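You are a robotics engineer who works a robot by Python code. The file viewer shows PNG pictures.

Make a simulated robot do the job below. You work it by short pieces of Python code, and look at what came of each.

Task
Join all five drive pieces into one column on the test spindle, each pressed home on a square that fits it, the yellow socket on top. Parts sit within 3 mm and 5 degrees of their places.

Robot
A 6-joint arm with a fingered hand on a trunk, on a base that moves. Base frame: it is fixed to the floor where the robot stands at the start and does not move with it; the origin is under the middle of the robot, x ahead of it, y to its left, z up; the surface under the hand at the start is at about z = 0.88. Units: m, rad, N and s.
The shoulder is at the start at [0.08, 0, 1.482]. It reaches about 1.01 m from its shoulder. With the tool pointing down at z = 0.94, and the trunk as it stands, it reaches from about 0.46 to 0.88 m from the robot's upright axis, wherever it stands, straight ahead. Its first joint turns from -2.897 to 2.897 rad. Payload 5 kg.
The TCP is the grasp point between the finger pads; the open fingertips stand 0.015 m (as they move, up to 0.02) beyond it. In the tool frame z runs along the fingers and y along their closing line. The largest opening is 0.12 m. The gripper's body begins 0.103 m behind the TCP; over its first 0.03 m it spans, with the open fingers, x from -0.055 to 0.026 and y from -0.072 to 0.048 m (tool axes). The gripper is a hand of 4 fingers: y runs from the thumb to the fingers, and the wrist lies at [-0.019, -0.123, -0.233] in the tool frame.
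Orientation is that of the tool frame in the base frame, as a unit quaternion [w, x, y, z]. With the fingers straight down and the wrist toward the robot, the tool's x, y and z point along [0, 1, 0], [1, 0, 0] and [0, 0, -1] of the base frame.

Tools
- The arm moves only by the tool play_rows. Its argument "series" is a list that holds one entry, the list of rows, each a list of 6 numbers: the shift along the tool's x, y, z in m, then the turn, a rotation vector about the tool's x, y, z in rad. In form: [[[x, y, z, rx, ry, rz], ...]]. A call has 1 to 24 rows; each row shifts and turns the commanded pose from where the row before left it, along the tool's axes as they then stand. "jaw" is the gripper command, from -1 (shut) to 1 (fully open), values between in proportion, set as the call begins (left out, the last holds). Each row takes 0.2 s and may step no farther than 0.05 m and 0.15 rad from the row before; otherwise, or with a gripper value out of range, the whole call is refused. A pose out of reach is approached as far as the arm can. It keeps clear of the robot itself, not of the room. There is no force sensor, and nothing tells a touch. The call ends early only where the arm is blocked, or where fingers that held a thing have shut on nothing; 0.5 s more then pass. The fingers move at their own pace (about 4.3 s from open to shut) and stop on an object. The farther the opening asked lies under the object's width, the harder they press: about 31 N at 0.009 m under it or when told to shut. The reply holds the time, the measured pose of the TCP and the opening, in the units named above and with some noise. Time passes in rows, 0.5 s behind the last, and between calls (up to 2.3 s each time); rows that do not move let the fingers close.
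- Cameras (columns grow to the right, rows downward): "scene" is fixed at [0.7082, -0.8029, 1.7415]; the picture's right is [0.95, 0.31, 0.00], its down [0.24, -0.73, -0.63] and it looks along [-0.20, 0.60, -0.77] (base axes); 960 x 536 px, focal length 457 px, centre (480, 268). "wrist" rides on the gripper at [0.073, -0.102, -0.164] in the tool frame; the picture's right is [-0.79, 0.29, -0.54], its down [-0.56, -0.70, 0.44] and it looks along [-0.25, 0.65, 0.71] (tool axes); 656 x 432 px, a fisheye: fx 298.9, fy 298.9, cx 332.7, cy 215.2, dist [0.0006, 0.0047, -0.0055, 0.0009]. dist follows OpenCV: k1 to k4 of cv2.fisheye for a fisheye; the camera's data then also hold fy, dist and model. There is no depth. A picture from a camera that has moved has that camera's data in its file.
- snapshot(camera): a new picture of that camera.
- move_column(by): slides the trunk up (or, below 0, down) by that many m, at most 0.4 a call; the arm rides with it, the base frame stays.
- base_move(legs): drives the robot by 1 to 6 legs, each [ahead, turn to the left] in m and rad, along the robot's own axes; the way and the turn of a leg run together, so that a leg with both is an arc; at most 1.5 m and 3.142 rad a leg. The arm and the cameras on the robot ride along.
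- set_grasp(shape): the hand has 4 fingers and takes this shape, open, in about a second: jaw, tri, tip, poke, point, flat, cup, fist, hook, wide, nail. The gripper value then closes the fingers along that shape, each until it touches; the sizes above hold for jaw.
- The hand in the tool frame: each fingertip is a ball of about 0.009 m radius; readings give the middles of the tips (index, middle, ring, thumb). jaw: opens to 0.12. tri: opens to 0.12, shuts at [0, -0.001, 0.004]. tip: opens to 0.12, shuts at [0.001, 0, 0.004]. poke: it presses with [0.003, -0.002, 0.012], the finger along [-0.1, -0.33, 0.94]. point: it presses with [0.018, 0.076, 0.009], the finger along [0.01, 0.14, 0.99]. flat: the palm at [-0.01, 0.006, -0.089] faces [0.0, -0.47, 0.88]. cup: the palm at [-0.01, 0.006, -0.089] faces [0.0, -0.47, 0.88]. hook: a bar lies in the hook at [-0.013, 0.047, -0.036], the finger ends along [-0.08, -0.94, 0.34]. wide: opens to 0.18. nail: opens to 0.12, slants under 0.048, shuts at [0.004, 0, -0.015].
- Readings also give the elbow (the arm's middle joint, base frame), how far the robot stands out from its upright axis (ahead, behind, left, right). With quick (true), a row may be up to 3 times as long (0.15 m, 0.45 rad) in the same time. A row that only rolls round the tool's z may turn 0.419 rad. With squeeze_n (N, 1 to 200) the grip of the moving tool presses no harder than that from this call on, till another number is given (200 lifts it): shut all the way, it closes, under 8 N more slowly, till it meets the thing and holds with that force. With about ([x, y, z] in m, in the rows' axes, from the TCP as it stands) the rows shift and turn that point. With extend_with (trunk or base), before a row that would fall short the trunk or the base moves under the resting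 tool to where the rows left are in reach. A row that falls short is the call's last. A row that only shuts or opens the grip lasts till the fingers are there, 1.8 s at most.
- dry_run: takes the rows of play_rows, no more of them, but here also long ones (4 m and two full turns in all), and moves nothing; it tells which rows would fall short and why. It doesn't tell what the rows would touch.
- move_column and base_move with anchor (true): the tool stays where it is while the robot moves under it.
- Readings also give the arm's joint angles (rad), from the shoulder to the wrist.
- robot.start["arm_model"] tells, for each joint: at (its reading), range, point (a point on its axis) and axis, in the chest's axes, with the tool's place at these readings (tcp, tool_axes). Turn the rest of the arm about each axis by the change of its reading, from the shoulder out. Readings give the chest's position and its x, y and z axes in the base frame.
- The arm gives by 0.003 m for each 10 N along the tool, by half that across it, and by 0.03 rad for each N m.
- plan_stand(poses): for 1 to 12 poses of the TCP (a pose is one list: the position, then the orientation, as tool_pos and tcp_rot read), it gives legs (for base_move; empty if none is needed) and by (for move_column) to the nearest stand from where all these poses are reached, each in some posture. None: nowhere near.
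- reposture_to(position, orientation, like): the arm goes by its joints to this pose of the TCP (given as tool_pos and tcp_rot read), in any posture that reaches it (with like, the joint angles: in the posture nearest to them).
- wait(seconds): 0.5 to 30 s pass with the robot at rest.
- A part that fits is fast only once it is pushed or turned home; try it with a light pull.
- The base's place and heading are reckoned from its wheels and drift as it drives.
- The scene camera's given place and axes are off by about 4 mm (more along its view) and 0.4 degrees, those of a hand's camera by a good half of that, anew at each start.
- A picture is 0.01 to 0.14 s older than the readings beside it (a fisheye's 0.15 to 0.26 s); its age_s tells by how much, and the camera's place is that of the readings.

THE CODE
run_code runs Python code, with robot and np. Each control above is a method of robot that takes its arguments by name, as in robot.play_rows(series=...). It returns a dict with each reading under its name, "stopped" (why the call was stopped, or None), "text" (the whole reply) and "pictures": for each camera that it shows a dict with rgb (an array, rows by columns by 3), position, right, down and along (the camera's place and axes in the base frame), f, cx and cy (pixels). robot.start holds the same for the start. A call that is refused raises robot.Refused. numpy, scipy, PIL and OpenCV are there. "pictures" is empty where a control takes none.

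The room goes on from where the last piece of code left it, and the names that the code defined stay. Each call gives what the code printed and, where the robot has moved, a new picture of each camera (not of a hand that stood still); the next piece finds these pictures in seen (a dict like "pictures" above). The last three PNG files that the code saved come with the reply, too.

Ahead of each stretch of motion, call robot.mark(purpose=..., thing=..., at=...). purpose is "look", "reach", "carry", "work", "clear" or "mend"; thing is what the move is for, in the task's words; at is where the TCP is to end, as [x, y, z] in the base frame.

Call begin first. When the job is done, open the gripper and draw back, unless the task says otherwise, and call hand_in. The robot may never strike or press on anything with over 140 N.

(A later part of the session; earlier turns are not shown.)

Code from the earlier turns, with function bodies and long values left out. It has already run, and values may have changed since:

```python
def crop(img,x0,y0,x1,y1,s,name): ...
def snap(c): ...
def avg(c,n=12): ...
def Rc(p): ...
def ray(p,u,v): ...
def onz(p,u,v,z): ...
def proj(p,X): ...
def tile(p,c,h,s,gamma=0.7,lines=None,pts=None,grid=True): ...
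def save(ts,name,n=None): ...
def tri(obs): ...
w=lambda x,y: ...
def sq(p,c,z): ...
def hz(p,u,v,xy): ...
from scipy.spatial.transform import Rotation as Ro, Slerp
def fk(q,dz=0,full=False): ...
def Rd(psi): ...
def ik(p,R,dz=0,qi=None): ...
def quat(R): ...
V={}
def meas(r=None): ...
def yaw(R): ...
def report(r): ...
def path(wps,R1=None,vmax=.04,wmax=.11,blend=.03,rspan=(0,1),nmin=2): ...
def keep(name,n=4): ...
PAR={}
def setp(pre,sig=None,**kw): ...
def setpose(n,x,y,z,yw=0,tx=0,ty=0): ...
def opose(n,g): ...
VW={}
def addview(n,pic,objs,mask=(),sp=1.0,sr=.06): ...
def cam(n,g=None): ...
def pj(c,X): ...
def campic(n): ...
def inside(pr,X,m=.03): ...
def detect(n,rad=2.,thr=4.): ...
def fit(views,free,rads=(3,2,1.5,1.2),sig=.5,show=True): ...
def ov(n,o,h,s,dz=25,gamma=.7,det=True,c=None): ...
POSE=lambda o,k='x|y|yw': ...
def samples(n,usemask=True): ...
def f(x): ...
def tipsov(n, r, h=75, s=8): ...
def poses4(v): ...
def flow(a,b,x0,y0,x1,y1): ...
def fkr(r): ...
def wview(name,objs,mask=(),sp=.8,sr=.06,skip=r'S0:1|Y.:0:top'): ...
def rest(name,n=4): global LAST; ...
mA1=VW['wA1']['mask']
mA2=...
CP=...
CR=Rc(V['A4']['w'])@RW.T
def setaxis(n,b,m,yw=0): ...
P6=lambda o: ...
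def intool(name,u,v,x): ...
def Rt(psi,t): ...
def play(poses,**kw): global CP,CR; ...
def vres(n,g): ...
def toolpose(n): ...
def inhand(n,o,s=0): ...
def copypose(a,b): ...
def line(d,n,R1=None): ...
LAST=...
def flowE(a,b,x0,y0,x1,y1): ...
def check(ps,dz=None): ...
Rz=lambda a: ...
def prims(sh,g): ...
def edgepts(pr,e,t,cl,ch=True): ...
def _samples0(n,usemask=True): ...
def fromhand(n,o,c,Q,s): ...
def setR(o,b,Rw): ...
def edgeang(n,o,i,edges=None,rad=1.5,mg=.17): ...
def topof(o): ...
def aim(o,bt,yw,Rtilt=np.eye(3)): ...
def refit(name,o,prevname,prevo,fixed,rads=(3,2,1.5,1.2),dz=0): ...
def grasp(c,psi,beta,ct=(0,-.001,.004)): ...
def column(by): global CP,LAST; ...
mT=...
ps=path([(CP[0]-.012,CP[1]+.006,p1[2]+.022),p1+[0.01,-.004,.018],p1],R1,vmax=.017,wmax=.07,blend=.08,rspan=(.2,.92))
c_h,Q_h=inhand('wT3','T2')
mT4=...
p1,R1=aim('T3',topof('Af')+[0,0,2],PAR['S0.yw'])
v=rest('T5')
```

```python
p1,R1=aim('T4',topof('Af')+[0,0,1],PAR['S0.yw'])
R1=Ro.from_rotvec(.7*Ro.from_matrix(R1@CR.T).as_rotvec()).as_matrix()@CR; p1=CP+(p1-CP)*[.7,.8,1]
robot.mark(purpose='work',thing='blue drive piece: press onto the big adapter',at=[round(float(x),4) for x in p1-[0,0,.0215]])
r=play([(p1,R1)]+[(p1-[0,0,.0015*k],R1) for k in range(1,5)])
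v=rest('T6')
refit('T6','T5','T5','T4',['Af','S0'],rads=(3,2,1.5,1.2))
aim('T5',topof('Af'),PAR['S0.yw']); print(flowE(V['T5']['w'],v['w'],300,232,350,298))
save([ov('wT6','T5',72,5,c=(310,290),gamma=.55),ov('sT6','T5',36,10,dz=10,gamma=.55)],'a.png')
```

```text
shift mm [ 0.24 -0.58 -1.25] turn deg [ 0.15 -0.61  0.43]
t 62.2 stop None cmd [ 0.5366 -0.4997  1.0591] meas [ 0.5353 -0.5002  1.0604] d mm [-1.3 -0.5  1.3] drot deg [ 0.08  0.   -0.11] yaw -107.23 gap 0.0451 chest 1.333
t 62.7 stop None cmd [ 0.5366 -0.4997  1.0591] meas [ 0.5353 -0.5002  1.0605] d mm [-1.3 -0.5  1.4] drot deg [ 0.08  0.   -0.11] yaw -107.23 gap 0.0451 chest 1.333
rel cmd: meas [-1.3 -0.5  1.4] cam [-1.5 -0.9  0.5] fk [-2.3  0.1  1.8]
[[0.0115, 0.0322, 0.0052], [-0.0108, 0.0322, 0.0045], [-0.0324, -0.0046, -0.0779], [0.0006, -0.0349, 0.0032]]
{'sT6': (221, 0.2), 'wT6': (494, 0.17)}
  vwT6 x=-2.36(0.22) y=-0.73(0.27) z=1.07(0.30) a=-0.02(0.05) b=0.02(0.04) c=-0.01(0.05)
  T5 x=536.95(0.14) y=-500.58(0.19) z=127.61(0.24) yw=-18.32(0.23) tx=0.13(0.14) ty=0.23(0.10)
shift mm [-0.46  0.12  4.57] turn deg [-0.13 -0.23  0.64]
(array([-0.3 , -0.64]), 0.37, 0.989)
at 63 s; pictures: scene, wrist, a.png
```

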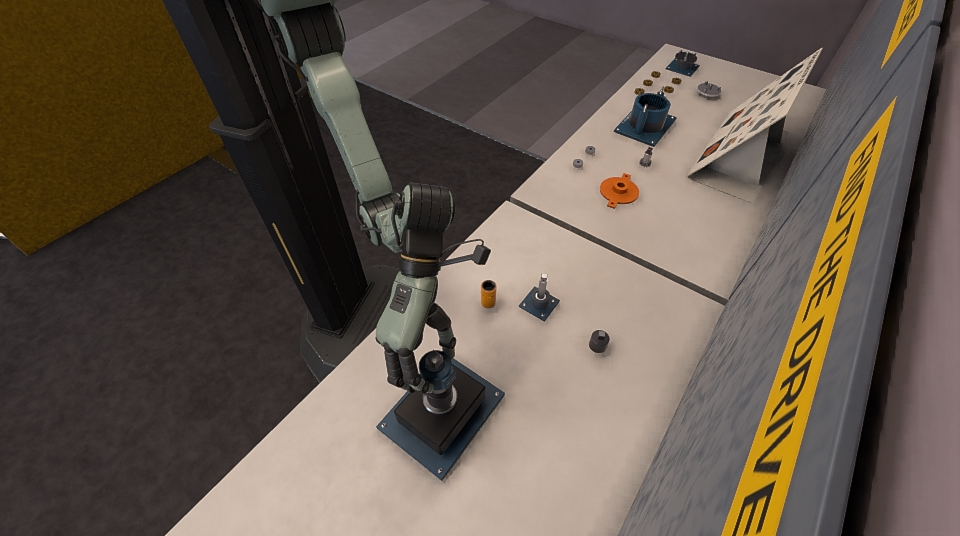

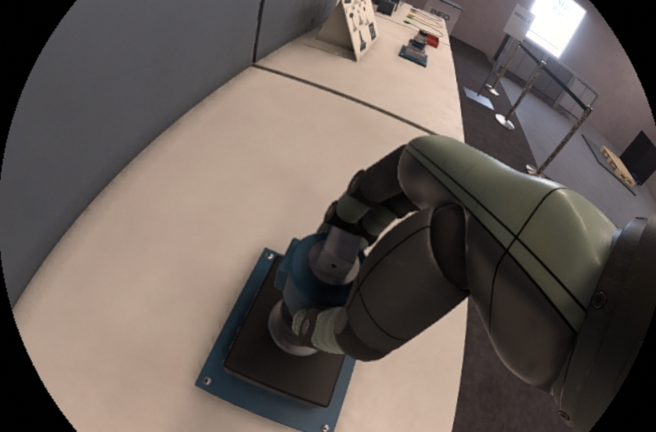

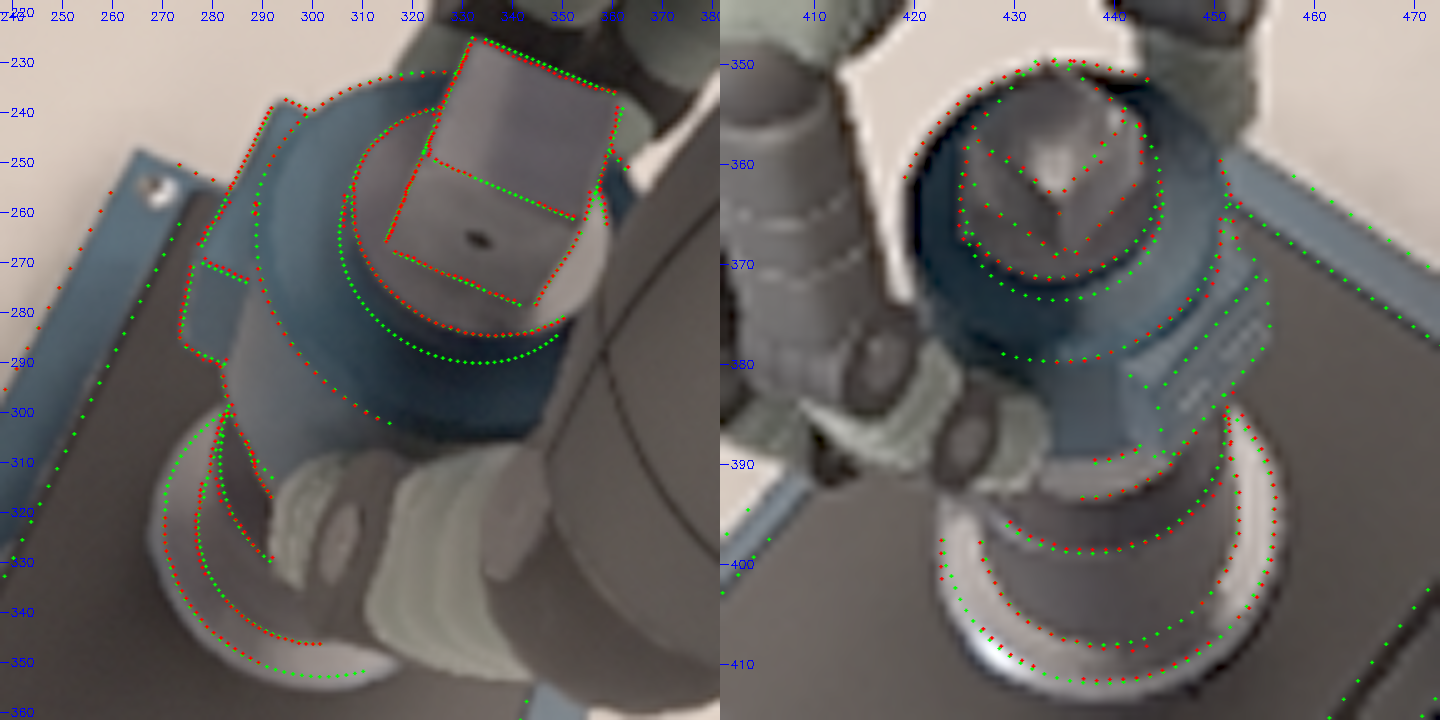

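```python
r=play(line([0,0,-.024],10),squeeze_n=25)
v=rest('T7')
refit('T7','T6','T6','T5',['Af','S0'],rads=(6,4,3,2,1.5,1.2),dz=7)
print('seat',PAR['Af.z']+PAR['A.h']); print(flowE(V['T6']['w'],v['w'],300,232,350,298))
save([ov('wT7','T6',72,5,c=(310,290),gamma=.55),ov('sT7','T6',36,10,dz=10,gamma=.55)],'a.png')
```

```text
t 65.0 stop None cmd [ 0.5366 -0.4997  1.0351] meas [ 0.5346 -0.5     1.0434] d mm [-2.  -0.3  8.3] drot deg [-0.38 -0.39  0.18] yaw -106.95 gap 0.0433 chest 1.333
t 65.5 stop None cmd [ 0.5366 -0.4997  1.0351] meas [ 0.5347 -0.5     1.0435] d mm [-1.9 -0.3  8.4] drot deg [-0.38 -0.39  0.18] yaw -106.95 gap 0.0433 chest 1.3329
rel cmd: meas [-1.9 -0.3  8.4] cam [-1.2 -0.1 10.3] fk [-2.2 -0.9  8.8]
[[0.0122, 0.0312, 0.0049], [-0.0115, 0.0315, 0.0038], [-0.0324, -0.0046, -0.0779], [0.002, -0.0343, 0.0032]]
{'sT7': (208, 0.3), 'wT7': (329, 0.29)}
  vwT7 x=-1.94(0.24) y=-0.67(0.28) z=6.11(0.37) a=-0.07(0.05) b=0.11(0.05) c=-0.00(0.05)
  T6 x=538.26(0.17) y=-498.36(0.35) z=114.98(0.28) yw=-19.96(0.48) tx=2.82(0.26) ty=-1.18(0.12)
seat 111.75737931090167
(array([ 0.08, -1.42]), -0.23, 0.982)
at 66 s; pictures: scene, wrist, a.png
```

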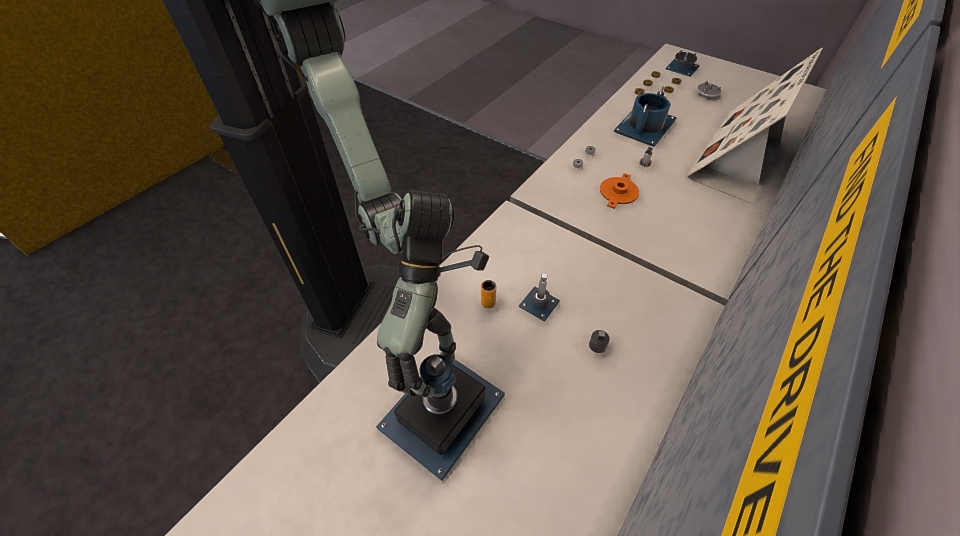

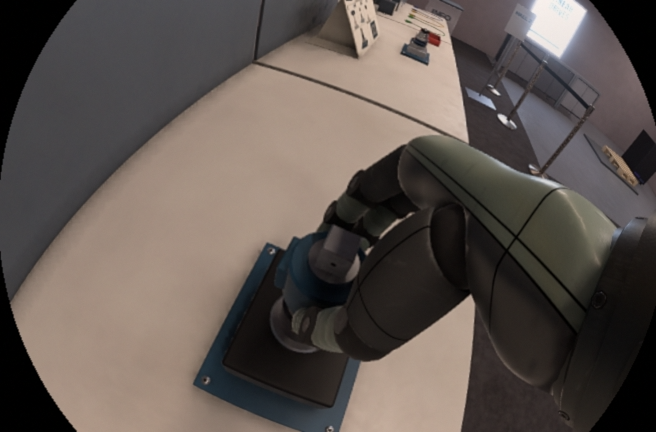

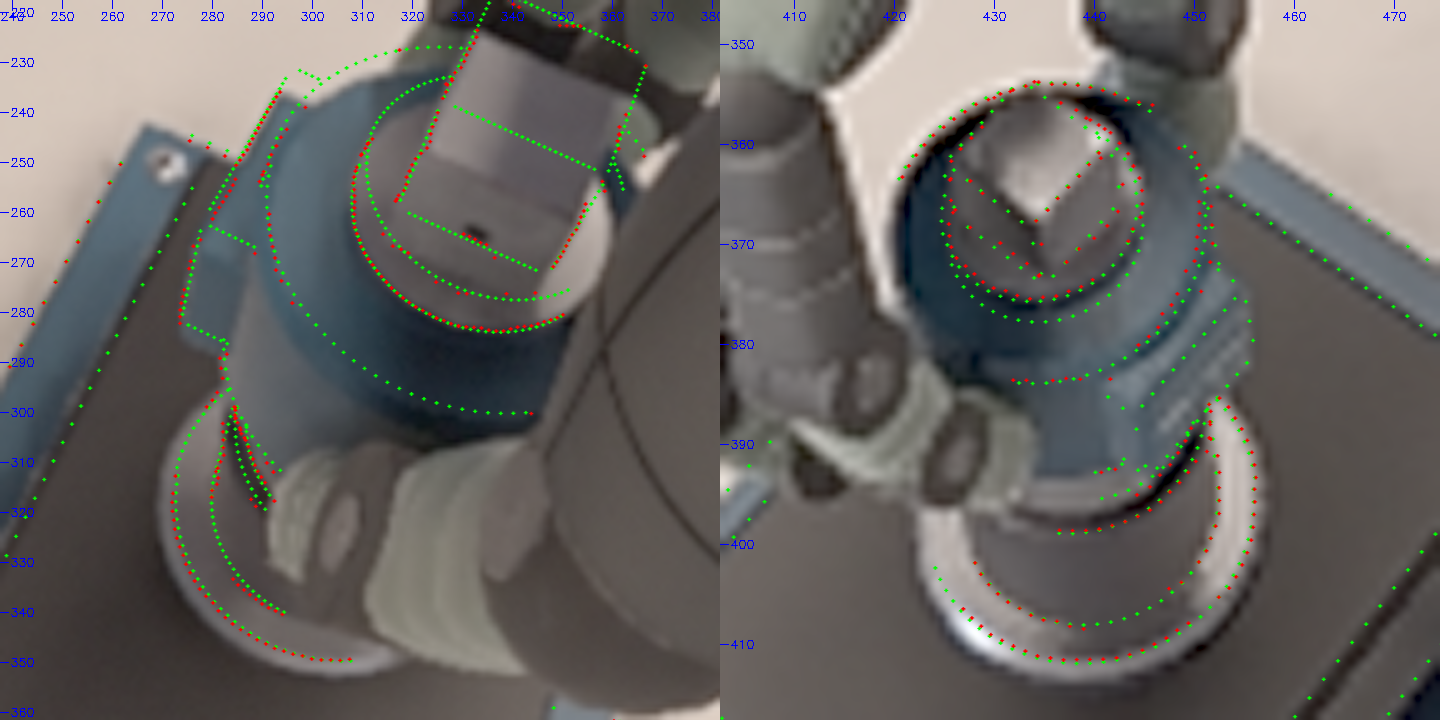

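```python
def refit(name,o,prevname,prevo,fixed,rads=(2.5,2,1.5,1.2),dz=0,free=None):
    c_h,Q_h=inhand('w'+prevname,prevo)
    wview(name,[o]+fixed,VW['w'+prevname]['mask'],sp=1,skip=VW['w'+prevname]['skip'])
    lag=lambda n:(np.array(V[n]['r']['tool_pos'])-V[n]['cp'])*1000
    d=lag(name)-lag(prevname)
    for k,x in zip('xyz',d): setp('vw'+name,1.,**{k:PAR['vw'+prevname+'.'+k]+x})
    fromhand('w'+name,o,c_h,Q_h,0); PAR[o+'.z']+=dz
    d=pj(cam('s0'),opose(o,PAR.__getitem__)[0])-pj(cam('s0'),opose(prevo,PAR.__getitem__)[0])
    addview('s'+name,V[name]['s'],[o]+fixed,[m+d for m in VW['s'+prevname]['mask']]); VW['s'+name]['skip']=VW['s'+prevname]['skip']
    fit(['s'+name,'w'+name],[free or P6(o),r'vw%s\..'%name],rads=rads)
refit('T7','T6','T6','T5',['Af','S0'],dz=1)
print('seat',PAR['Af.z']+PAR['A.h'])
save([ov('wT7','T6',72,5,c=(310,290),gamma=.55),ov('sT7','T6',36,10,dz=10,gamma=.55)],'a.png')
```

```text
{'sT7': (211, 0.18), 'wT7': (454, 0.17)}
  vwT7 x=-3.01(0.21) y=-0.18(0.25) z=9.12(0.28) a=-0.06(0.05) b=0.01(0.04) c=-0.02(0.05)
  T6 x=537.05(0.11) y=-500.60(0.18) z=112.56(0.22) yw=-18.94(0.26) tx=-0.13(0.13) ty=-0.32(0.03)
seat 111.75737931090167
at 66 s; pictures: a.png
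```

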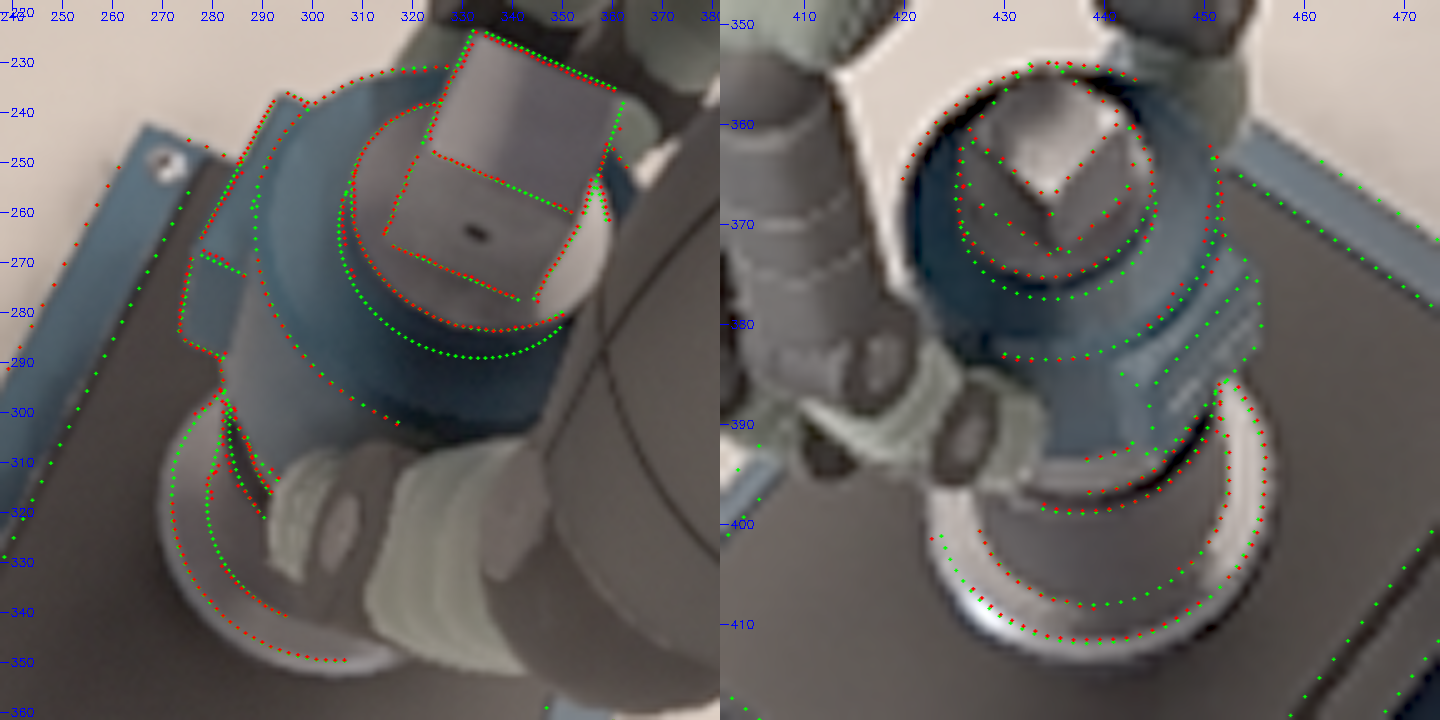

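```python
r=play(line([0,0,-.003],2),squeeze_n=28); sa=snap('scene')
robot.mark(purpose='work',thing='blue drive piece: light pull to check',at=[round(float(x),4) for x in CP+[0,0,.0145]])
r=play(line([0,0,.0145],4),squeeze_n=20)
v=rest('T8')
print(flow(V['T7']['s'],sa,422,353,452,385),flow(V['T7']['s'],v['s'],422,353,452,385))
refit('T8','T7','T7','T6',['Af','S0'],dz=-1)
save([ov('wT8','T7',72,5,c=(310,290),gamma=.55),ov('sT8','T7',36,10,dz=10,gamma=.55)],'a.png')
```

```text
t 66.1 stop None cmd [ 0.5366 -0.4997  1.0321] meas [ 0.5345 -0.4999  1.0432] d mm [-2.1 -0.2 11.1] drot deg [-0.49 -0.62 -0.07] yaw -107.20 gap 0.0427 chest 1.333
t 67.4 stop None cmd [ 0.5366 -0.4997  1.0466] meas [ 0.5343 -0.5005  1.0457] d mm [-2.3 -0.8 -0.9] drot deg [ 0.08  0.   -0.11] yaw -107.23 gap 0.0427 chest 1.3321
t 67.9 stop None cmd [ 0.5366 -0.4997  1.0466] meas [ 0.5343 -0.5008  1.0459] d mm [-2.3 -1.1 -0.7] drot deg [ 0.08  0.   -0.11] yaw -107.23 gap 0.0424 chest 1.3322
rel cmd: meas [-2.3 -1.1 -0.7] cam [-0.3 -1.8 -1.3] fk [-2.6  0.2 -1.2]
[[0.0104, 0.031, 0.0052], [-0.0119, 0.0306, 0.0053], [-0.0324, -0.0046, -0.0779], [0.0003, -0.0343, 0.0038]]
(array([ 0.01, -0.07]), 0.993) (array([0.04, 0.14]), 0.925)
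{'sT8': (206, 0.19), 'wT8': (467, 0.17)}
  vwT8 x=-2.50(0.23) y=-0.74(0.27) z=-0.94(0.29) a=-0.06(0.05) b=0.01(0.04) c=-0.02(0.05)
  T7 x=536.89(0.14) y=-500.59(0.20) z=113.01(0.23) yw=-18.99(0.22) tx=-0.03(0.14) ty=-0.23(0.10)
at 68 s; pictures: scene, wrist, a.png
```

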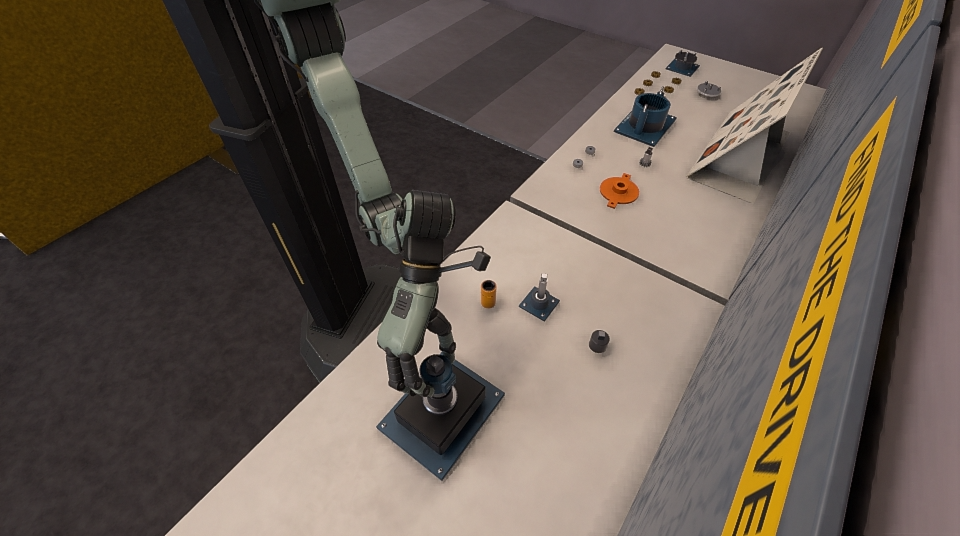

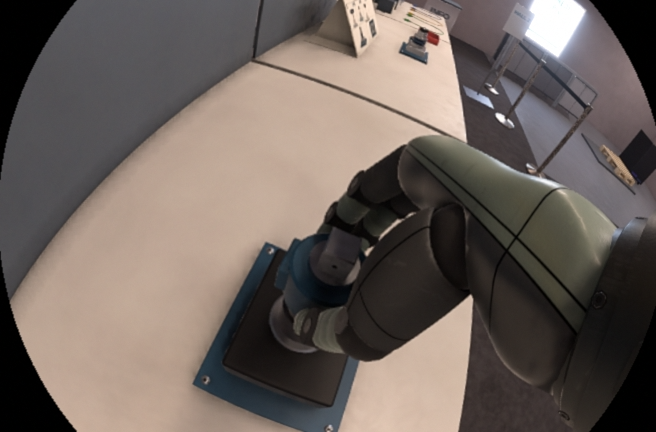

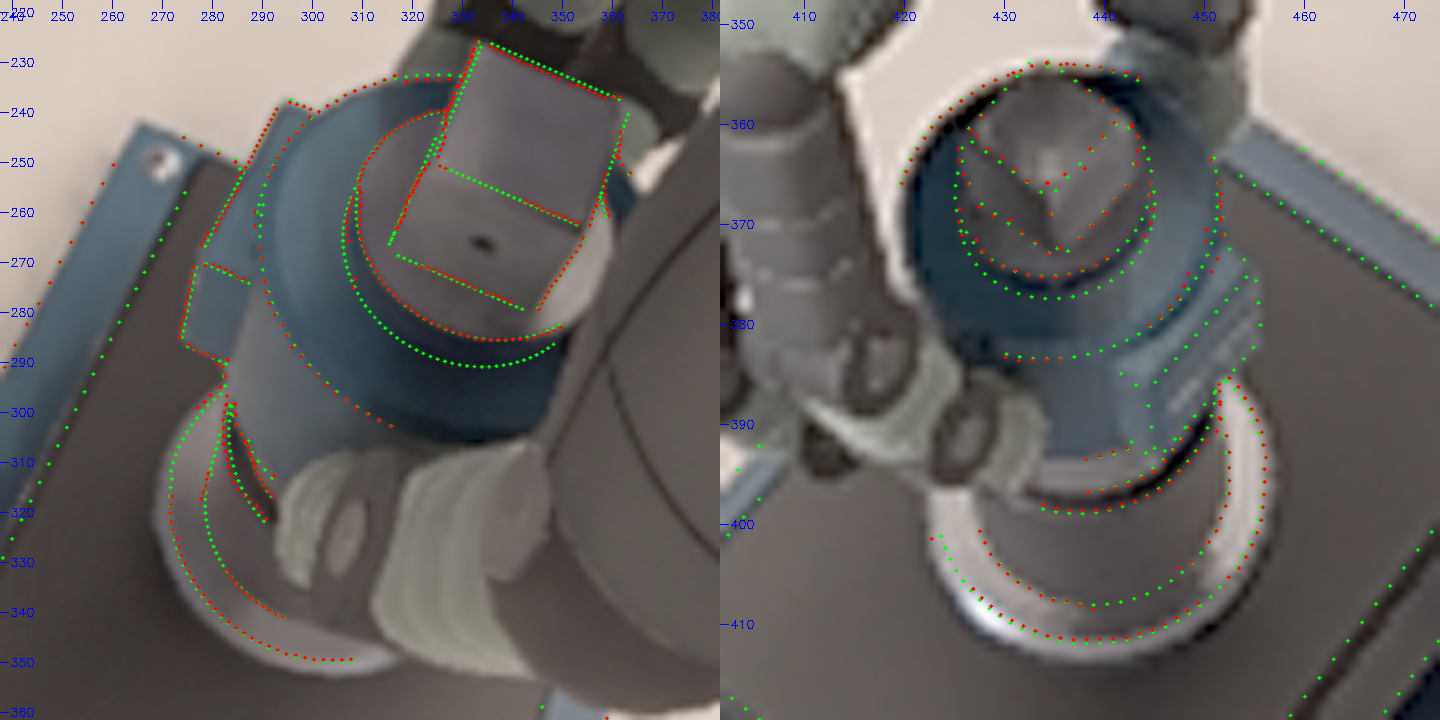

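```python
r=play(line([0,0,.0025],1))
v=rest('T9')
for k in('T8','T9'): print(k,flow(V['T7']['s'],V[k]['s'],417,352,428,364),flow(V['T7']['s'],V[k]['s'],437,386,452,398))
refit('T9','T8','T8','T7',['Af','S0'],dz=0)
```

```text
t 68.2 stop None cmd [ 0.5366 -0.4997  1.0491] meas [ 0.5344 -0.501   1.0462] d mm [-2.2 -1.3 -2.9] drot deg [ 0.19  0.   -0.07] yaw -107.20 gap 0.0424 chest 1.3321
t 68.7 stop None cmd [ 0.5366 -0.4997  1.0491] meas [ 0.5346 -0.5002  1.0457] d mm [-2.  -0.5 -3.4] drot deg [ 0.11 -0.   -0.33] yaw -107.46 gap 0.0424 chest 1.3322
rel cmd: meas [-2.  -0.5 -3.4] cam [ 0.1 -1.8 -3.3] fk [-2.4  0.1 -2.2]
[[0.0104, 0.031, 0.0052], [-0.0119, 0.0306, 0.0053], [-0.0324, -0.0046, -0.0779], [-0.0003, -0.0346, 0.0042]]
T8 (array([-0.04,  0.25]), 0.987) (array([ 0.01, -0.  ]), 0.997)
T9 (array([-0.09,  0.37]), 0.975) (array([-0.03,  0.07]), 0.947)
{'sT9': (213, 0.19), 'wT9': (443, 0.17)}
  vwT9 x=-2.36(0.23) y=-0.85(0.27) z=-2.94(0.29) a=-0.07(0.05) b=-0.04(0.04) c=0.00(0.05)
  T8 x=536.79(0.14) y=-500.46(0.19) z=112.64(0.23) yw=-19.02(0.22) tx=-0.07(0.14) ty=-0.05(0.10)
at 69 s; pictures: scene, wrist
```

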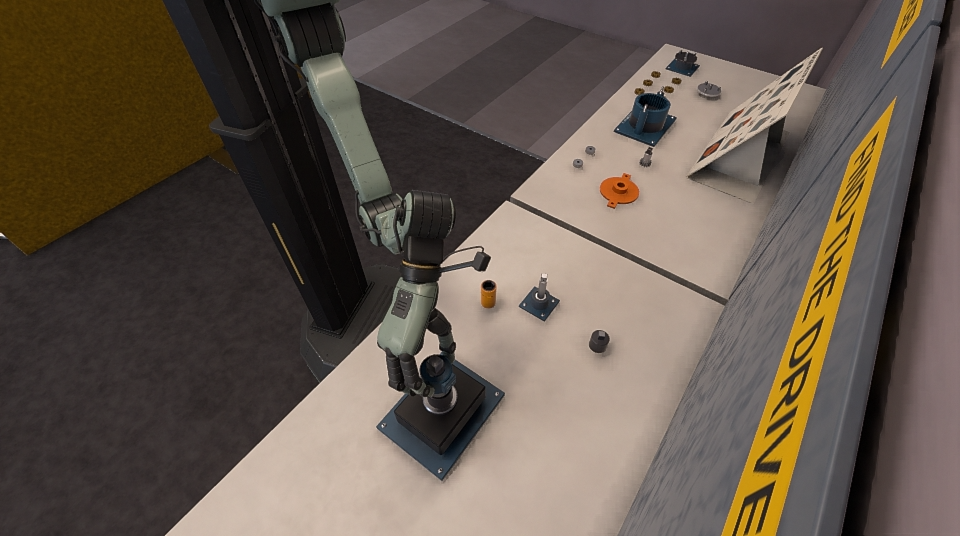

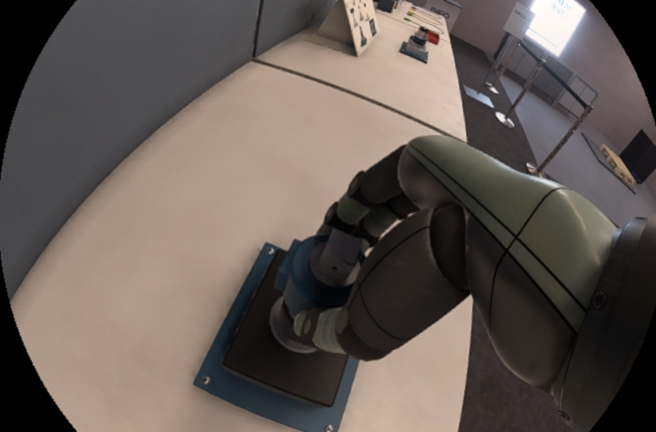

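```python
setpose('Tf',536.7,-500.5,112.6,-18.8)
cB=[.8011,-.2579,.899]; cE=[.6556,-.1915,.945]; cY=[.5425,-.224,.918]
for nm,c,zh,rot,bs in(('B',cB,1.125,-28,(35,45)),('E',cE,1.195,-30,(55,67)),('Y',cY,1.255,-20,(55,62))):
  for b in bs:
    for psi in(-50,-35,-20,-5,10):
      print(nm,b,psi,'pick',[round(float(ik(*grasp(c,psi,b),dz)[1]),2) for dz in(0,-.05,-.1,-.15)],'up',[round(float(ik(*grasp([c[0],c[1],c[2]+.1],psi,b),dz)[1]),2) for dz in(0,-.05,-.1,-.15)],
      'hover',[round(float(ik(*grasp([.5365,-.5,zh],psi+rot,b),dz)[1]),2) for dz in(.07,0,-.05,-.1,-.15)])
```

```text
B 35 -50 pick [-9.0, -9.0, -9.0, -9.0] up [-9.0, -9.0, -9.0, 0.17] hover [0.39, 0.28, 0.21, 0.15, 0.1]
B 35 -35 pick [-9.0, -9.0, 0.3, 0.62] up [0.3, 0.62, 0.63, 0.55] hover [0.49, 0.38, 0.3, 0.23, 0.17]
B 35 -20 pick [-9.0, 0.61, 0.82, 0.8] up [0.82, 0.8, 0.7, 0.61] hover [0.61, 0.47, 0.38, 0.3, 0.22]
B 35 -5 pick [0.66, 0.88, 1.0, 0.88] up [1.0, 0.88, 0.77, 0.67] hover [0.7, 0.55, 0.44, 0.34, 0.25]
B 35 10 pick [0.83, 1.02, 1.06, 0.93] up [1.06, 0.93, 0.81, 0.7] hover [0.76, 0.59, 0.47, 0.36, 0.26]
B 45 -50 pick [-9.0, -9.0, -9.0, -9.0] up [-9.0, -9.0, -9.0, -9.0] hover [0.39, 0.29, 0.22, 0.17, 0.13]
B 45 -35 pick [-9.0, -9.0, -9.0, -9.0] up [-9.0, -9.0, 0.51, 0.57] hover [0.5, 0.4, 0.33, 0.27, 0.22]
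B 45 -20 pick [-9.0, 0.22, 0.66, 0.83] up [0.66, 0.83, 0.74, 0.65] hover [0.64, 0.52, 0.44, 0.37, 0.3]
B 45 -5 pick [0.53, 0.81, 0.99, 0.94] up [0.99, 0.94, 0.84, 0.74] hover [0.77, 0.63, 0.53, 0.43, 0.35]
B 45 10 pick [0.82, 1.02, 1.15, 1.03] up [1.15, 1.03, 0.91, 0.8] hover [0.87, 0.7, 0.58, 0.47, 0.37]
E 55 -50 pick [0.42, 0.32, 0.25, 0.19] up [0.25, 0.19, 0.14, 0.09] hover [0.29, 0.21, 0.16, 0.13, 0.1]
E 55 -35 pick [0.54, 0.46, 0.4, 0.34] up [0.4, 0.34, 0.28, 0.23] hover [0.4, 0.33, 0.28, 0.24, 0.21]
E 55 -20 pick [0.72, 0.65, 0.57, 0.5] up [0.57, 0.5, 0.43, 0.37] hover [0.55, 0.46, 0.4, 0.35, 0.3]
E 55 -5 pick [0.94, 0.85, 0.76, 0.67] up [0.76, 0.67, 0.57, 0.48] hover [0.7, 0.58, 0.5, 0.42, 0.35]
E 55 10 pick [0.95, 0.82, 0.71, 0.61] up [0.71, 0.61, 0.54, 0.48] hover [0.8, 0.67, 0.56, 0.46, 0.37]
E 67 -50 pick [-9.0, -9.0, 0.25, 0.19] up [0.25, 0.19, 0.15, 0.11] hover [-9.0, 0.25, 0.19, 0.15, 0.13]
E 67 -35 pick [0.51, 0.45, 0.4, 0.36] up [0.4, 0.36, 0.32, 0.28] hover [0.42, 0.36, 0.33, 0.3, 0.27]
E 67 -20 pick [0.7, 0.65, 0.6, 0.55] up [0.6, 0.55, 0.5, 0.45] hover [0.6, 0.53, 0.49, 0.44, 0.41]
E 67 -5 pick [0.95, 0.89, 0.82, 0.76] up [0.82, 0.76, 0.69, 0.61] hover [0.79, 0.69, 0.63, 0.56, 0.5]
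E 67 10 pick [1.05, 0.91, 0.78, 0.67] up [0.78, 0.67, 0.58, 0.51] hover [0.84, 0.74, 0.68, 0.64, 0.55]
Y 55 -50 pick [0.36, 0.29, 0.23, 0.17] up [0.23, 0.17, 0.12, 0.08] hover [0.29, 0.23, 0.2, 0.17, 0.14]
Y 55 -35 pick [0.54, 0.47, 0.41, 0.34] up [0.41, 0.34, 0.28, 0.22] hover [0.43, 0.35, 0.31, 0.26, 0.23]
Y 55 -20 pick [0.76, 0.69, 0.61, 0.52] up [0.61, 0.52, 0.44, 0.36] hover [0.55, 0.45, 0.39, 0.33, 0.28]
Y 55 -5 pick [0.84, 0.7, 0.58, 0.47] up [0.58, 0.47, 0.38, 0.31] hover [0.66, 0.52, 0.43, 0.35, 0.28]
Y 55 10 pick [0.74, 0.6, 0.47, 0.36] up [0.47, 0.36, 0.27, 0.19] hover [0.65, 0.56, 0.45, 0.35, 0.26]
Y 62 -50 pick [0.34, 0.27, 0.22, 0.17] up [0.22, 0.17, 0.13, 0.1] hover [0.31, 0.26, 0.23, 0.2, 0.18]
Y 62 -35 pick [0.52, 0.46, 0.41, 0.36] up [0.41, 0.36, 0.31, 0.26] hover [0.46, 0.4, 0.36, 0.32, 0.29]
Y 62 -20 pick [0.75, 0.69, 0.62, 0.56] up [0.62, 0.56, 0.49, 0.42] hover [0.61, 0.52, 0.46, 0.41, 0.36]
Y 62 -5 pick [0.91, 0.76, 0.63, 0.52] up [0.63, 0.52, 0.42, 0.34] hover [0.75, 0.62, 0.53, 0.45, 0.38]
Y 62 10 pick [0.8, 0.65, 0.52, 0.4] up [0.52, 0.4, 0.3, 0.21] hover [0.65, 0.58, 0.55, 0.46, 0.36]
at 69 s; pictures: none, as the robot has not moved
```

```python
HP=[((.073,-.1017,-.1644),.028),((.04,-.11,-.19),.025),((-.019,-.123,-.233),.06),((-.019,-.07,-.16),.045),((-.015,-.02,-.115),.045),((-.015,.025,-.095),.04),((0,-.05,-.06),.022),((-.034,.02,-.036),.012)]
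def clear(ps,obs,gap=.07):
    out={}; q=np.array(LAST['joint angles']); dz=LAST['chest position'][2]-1.483
    for k,(p,R) in enumerate(ps):
        S=[(p+R@np.array(o),r) for o,r in HP]
        q,_=ik(p,R,dz,q); pts=fk(q,dz,True)[2]; S+=[(pts[3]+(pts[5]-pts[3])*t,.06) for t in(0,.25,.5,.75)]
        for nm,(x,y,zt,ro) in obs.items():
            for j,(c,r) in enumerate(S):
                d=np.hypot(max(0,np.hypot(c[0]-x,c[1]-y)-ro),max(0,c[2]-zt))-r
                if nm not in out or d<out[nm][0]: out[nm]=(round(float(d),3),k,j)
        for j,(c,r) in enumerate(S):
            d=np.hypot(max(0,.429-np.dot(c[:2],[.952,-.306])),max(0,c[2]-.88))-r
            if 'table' not in out or d<out['table'][0]: out['table']=(round(float(d),3),k,j)
    print(out); return min(v[0] for v in out.values())
OB=dict(E=(.6556,-.1915,.985,.01),H=(.6556,-.1915,.915,.021),Y=(.5425,-.224,.945,.017),col=(.5365,-.5005,1.06,.031))
cB=np.array([PAR['B0.x'],PAR['B0.y'],PAR['tab.z']+19])/1000
pg,Rg=grasp(cB,-12,40,(0,-.0005,.005))
robot.mark(purpose='clear',thing='blue drive piece',at=[0.5366,-0.4997,1.125])
r=play([(CP-[0,0,.003],CR)]*3,jaw=0.2)
robot.mark(purpose='reach',thing='small black adapter (drive piece)',at=[round(float(x),4) for x in pg])
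ps=path([CP+[-.002,0,.092],(pg[0]-.03,pg[1]-.02,1.10),pg+[0,0,.075]],Rg,vmax=.035,wmax=.14,blend=.04,rspan=(.1,.9))
assert check(ps)>.03 and clear(ps[4:],OB)>.01
r=play(ps)
v=rest('B0')
wview('B0',['B0'],mA1,sp=1.5)
save([ov('wB0','B0',35,10,dz=20),tile(v['s'],(437,380),35,10)],'a.png')
```

```text
t 70.4 stop None cmd [ 0.5366 -0.4997  1.0461] meas [ 0.5339 -0.499   1.045 ] d mm [-2.7  0.7 -1.1] drot deg [ 0.04 -0.11  0.01] yaw -107.12 gap 0.073 chest 1.3332
rows 20 margin 0.09 max dq 0.14 lowest cam/wrist/elbow [1.0567 1.1684 1.036 ]
{'E': (0.082, 15, 6), 'H': (0.116, 15, 6), 'Y': (0.159, 15, 10), 'col': (0.092, 1, 7), 'table': (0.122, 15, 6)}
t 74.9 stop None cmd [ 0.8023 -0.2548  0.9777] meas [ 0.8008 -0.2552  0.9776] d mm [-1.5 -0.4 -0.1] drot deg [ 0.16 -0.01 -0.1 ] yaw -12.10 gap 0.0722 chest 1.3332
t 75.4 stop None cmd [ 0.8023 -0.2548  0.9777] meas [ 0.8009 -0.2552  0.9773] d mm [-1.4 -0.4 -0.4] drot deg [ 0.16 -0.01 -0.1 ] yaw -12.10 gap 0.0722 chest 1.3332
rel cmd: meas [-1.4 -0.4 -0.4] cam [-1.   0.   1.6] fk [-1.1  0.   0.3]
[[0.0115, 0.0447, 0.0054], [-0.0109, 0.0454, 0.0046], [-0.0329, -0.0082, -0.0656], [-0.0001, -0.0456, 0.0031]]
at 75 s; pictures: scene, wrist, a.png
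```

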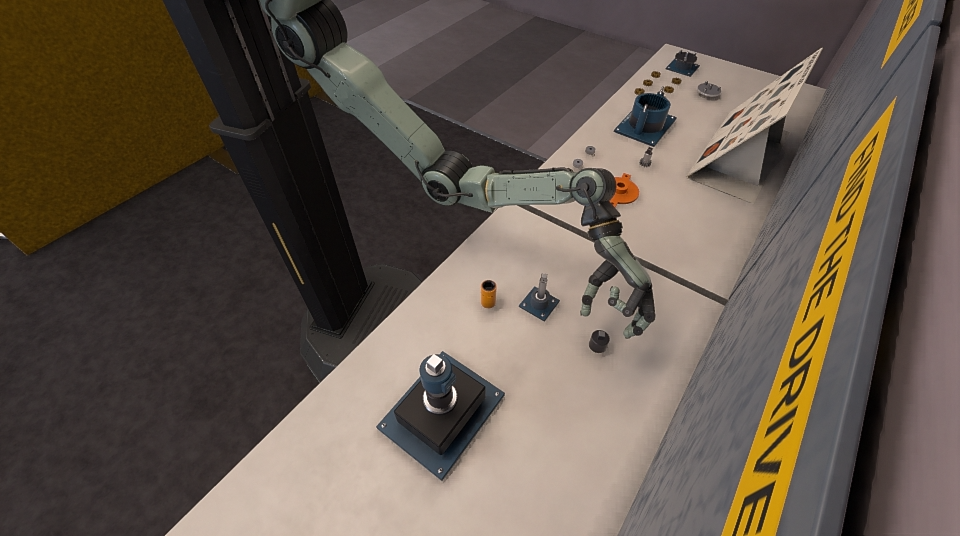

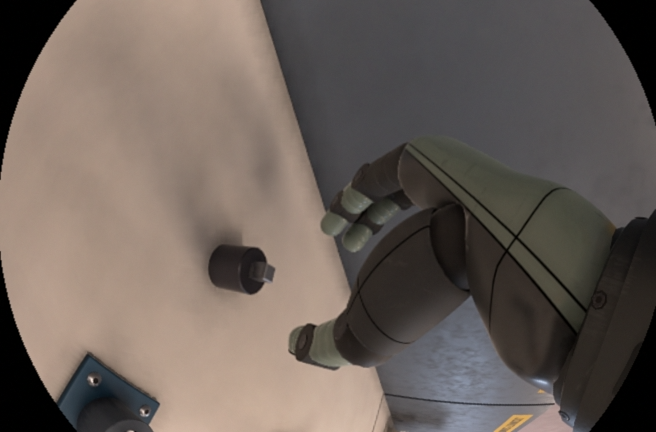

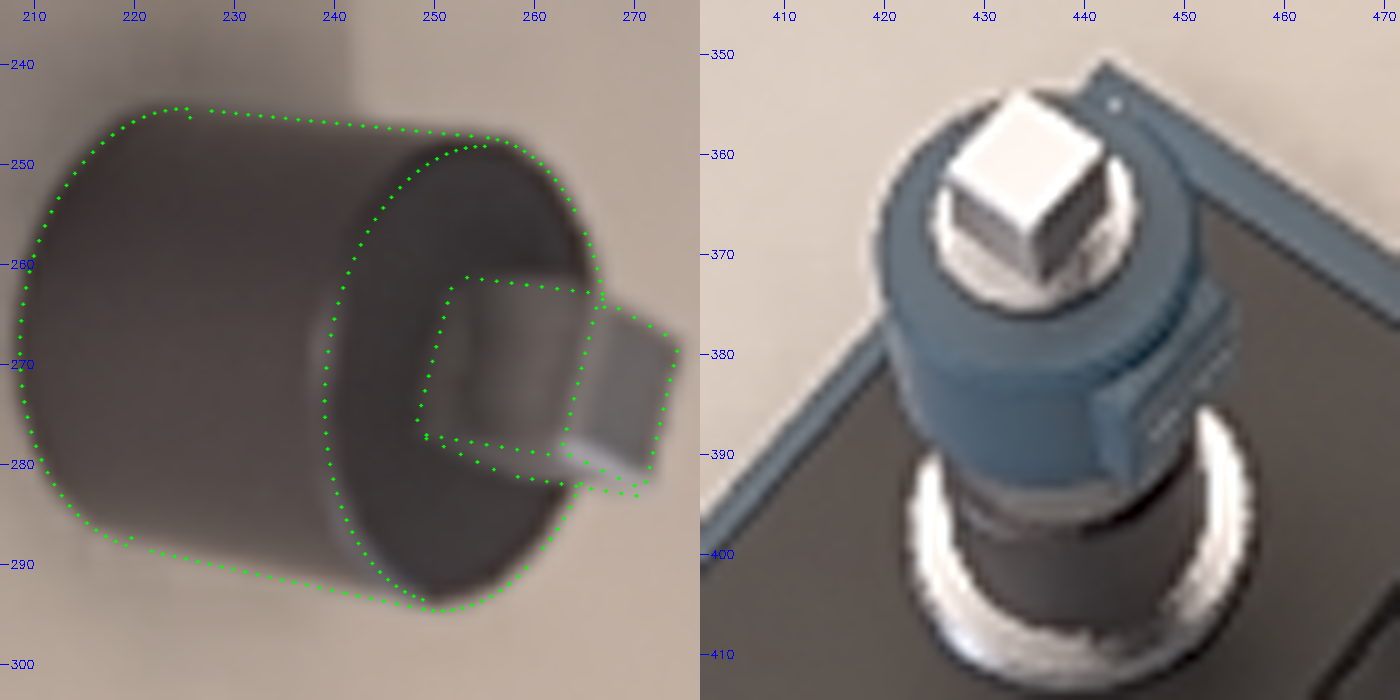

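```python
VW['wB0']['objs']=['B0','H0']; VW['wB0']['skip']='H0:1'
VW['s0']['skip']+='|B0:1:(t0|b1)'
fit(['s0','w0','wB0'],[POSE('B0'),r'B\..*',r'vwB0\..'],rads=(2,1.5,1.2)); edgeang('wB0','B0',1)
addview('sB0',V['B0']['s'],['Tf','Af','S0']); VW['sB0']['skip']='S0:[01]|Af:1|Tf:4|Tf:2:top'
fit(['sB0'],[POSE('Tf')],rads=(1.5,1.2)); edgeang('sB0','Tf',3)
cB=np.array([PAR['B0.x'],PAR['B0.y'],PAR['tab.z']+19])/1000
pg,Rg=grasp(cB,-12,40,(0,-.0005,.005)); pg-=np.array([PAR['vwB0.'+k] for k in 'xyz'])/1000
r=play(path([pg],Rg,vmax=.02),jaw=-.08)
v=rest('B1')
wview('B1',['B0'],mA2,sp=1.5)
fit(['wB1'],[r'vwB1\..'],rads=(3,2,1.5,1.2)); print(inhand('wB1','B0',19))
save([ov('wB0','B0',35,10,dz=20),ov('wB1','B0',50,7,dz=20)],'a.png'); save([ov('sB0','Tf',35,10,dz=20),tile(v['s'],(600,335),35,10)],'b.png')
```

```text
{'s0': (794, 0.1), 'w0': (299, 0.2), 'wB0': (261, 0.11)}
  B r=18.47(0.06) h=34.26(0.19) l=13.49(0.18) s=13.02(0.15) cb=0.44(0.18) ct=1.66(0.17) cq=0.70(0.25)
  B0 x=801.11(0.13) y=-257.73(0.17) yw=7.61(1.03)
  vwB0 x=-0.07(0.24) y=-0.61(0.22) z=0.11(0.31) a=-0.02(0.06) b=0.01(0.05) c=0.01(0.05)
   wB0 B0 t0 8.2 off 0.20 con 24 res 0.10 L 11
   wB0 B0 t1 6.5 off -1.18 con 50 res 0.02 L 7
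   wB0 B0 t2 8.0 off 0.43 con 65 res 0.14 L 11
   wB0 B0 t3 6.5 off -0.23 con 53 res 0.06 L 7
   wB0 B0 b0 9.1 off 0.48 con 10 res 0.16 L 11
   wB0 B0 b1 8.8 off 0.17 con 15 res 0.07 L 7
{'sB0': (280, 0.2)}
  Tf x=536.34(0.12) y=-500.51(0.12) yw=-17.81(1.50)
   sB0 Tf t0 -15.9 off -0.19 con 188 res 0.13 L 7
   sB0 Tf t1 -19.9 off -0.68 con 183 res 0.11 L 8
   sB0 Tf t2 -19.4 off 0.49 con 153 res 0.10 L 7
   sB0 Tf t3 -19.9 off 0.37 con 234 res 0.07 L 8
   sB0 Tf b2 -18.8 off -0.32 con 83 res 0.11 L 7
   sB0 Tf b3 -15.3 off -0.02 con 75 res 0.17 L 7
t 77.1 stop None cmd [ 0.8023 -0.2541  0.9025] meas [ 0.8009 -0.2555  0.9026] d mm [-1.4 -1.4  0.1] drot deg [ 0.08 -0.08 -0.07] yaw -12.07 gap 0.055 chest 1.3332
t 77.6 stop None cmd [ 0.8023 -0.2541  0.9025] meas [ 0.8009 -0.2555  0.9027] d mm [-1.4 -1.4  0.2] drot deg [ 0.08 -0.08 -0.07] yaw -12.07 gap 0.055 chest 1.3332
rel cmd: meas [-1.4 -1.4  0.2] cam [-0.9 -0.6  0.9] fk [-1.9 -0.7  0. ]
[[0.0112, 0.0358, 0.0049], [-0.0112, 0.0367, 0.0045], [-0.0329, -0.0082, -0.0656], [0.0003, -0.0378, 0.0038]]
{'wB1': (128, 0.19)}
  vwB1 x=-0.27(0.26) y=-1.09(0.39) z=-0.05(0.27) a=-0.01(0.06) b=-0.01(0.06) c=-0.00(0.06)
(array([ 0.3357, -0.4176,  4.5749]), array([[ 0.2599,  0.7223, -0.6408],
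       [ 0.9417, -0.3363,  0.0028],
       [-0.2135, -0.6042, -0.7677]]))
at 78 s; pictures: scene, wrist, a.png, b.png
```

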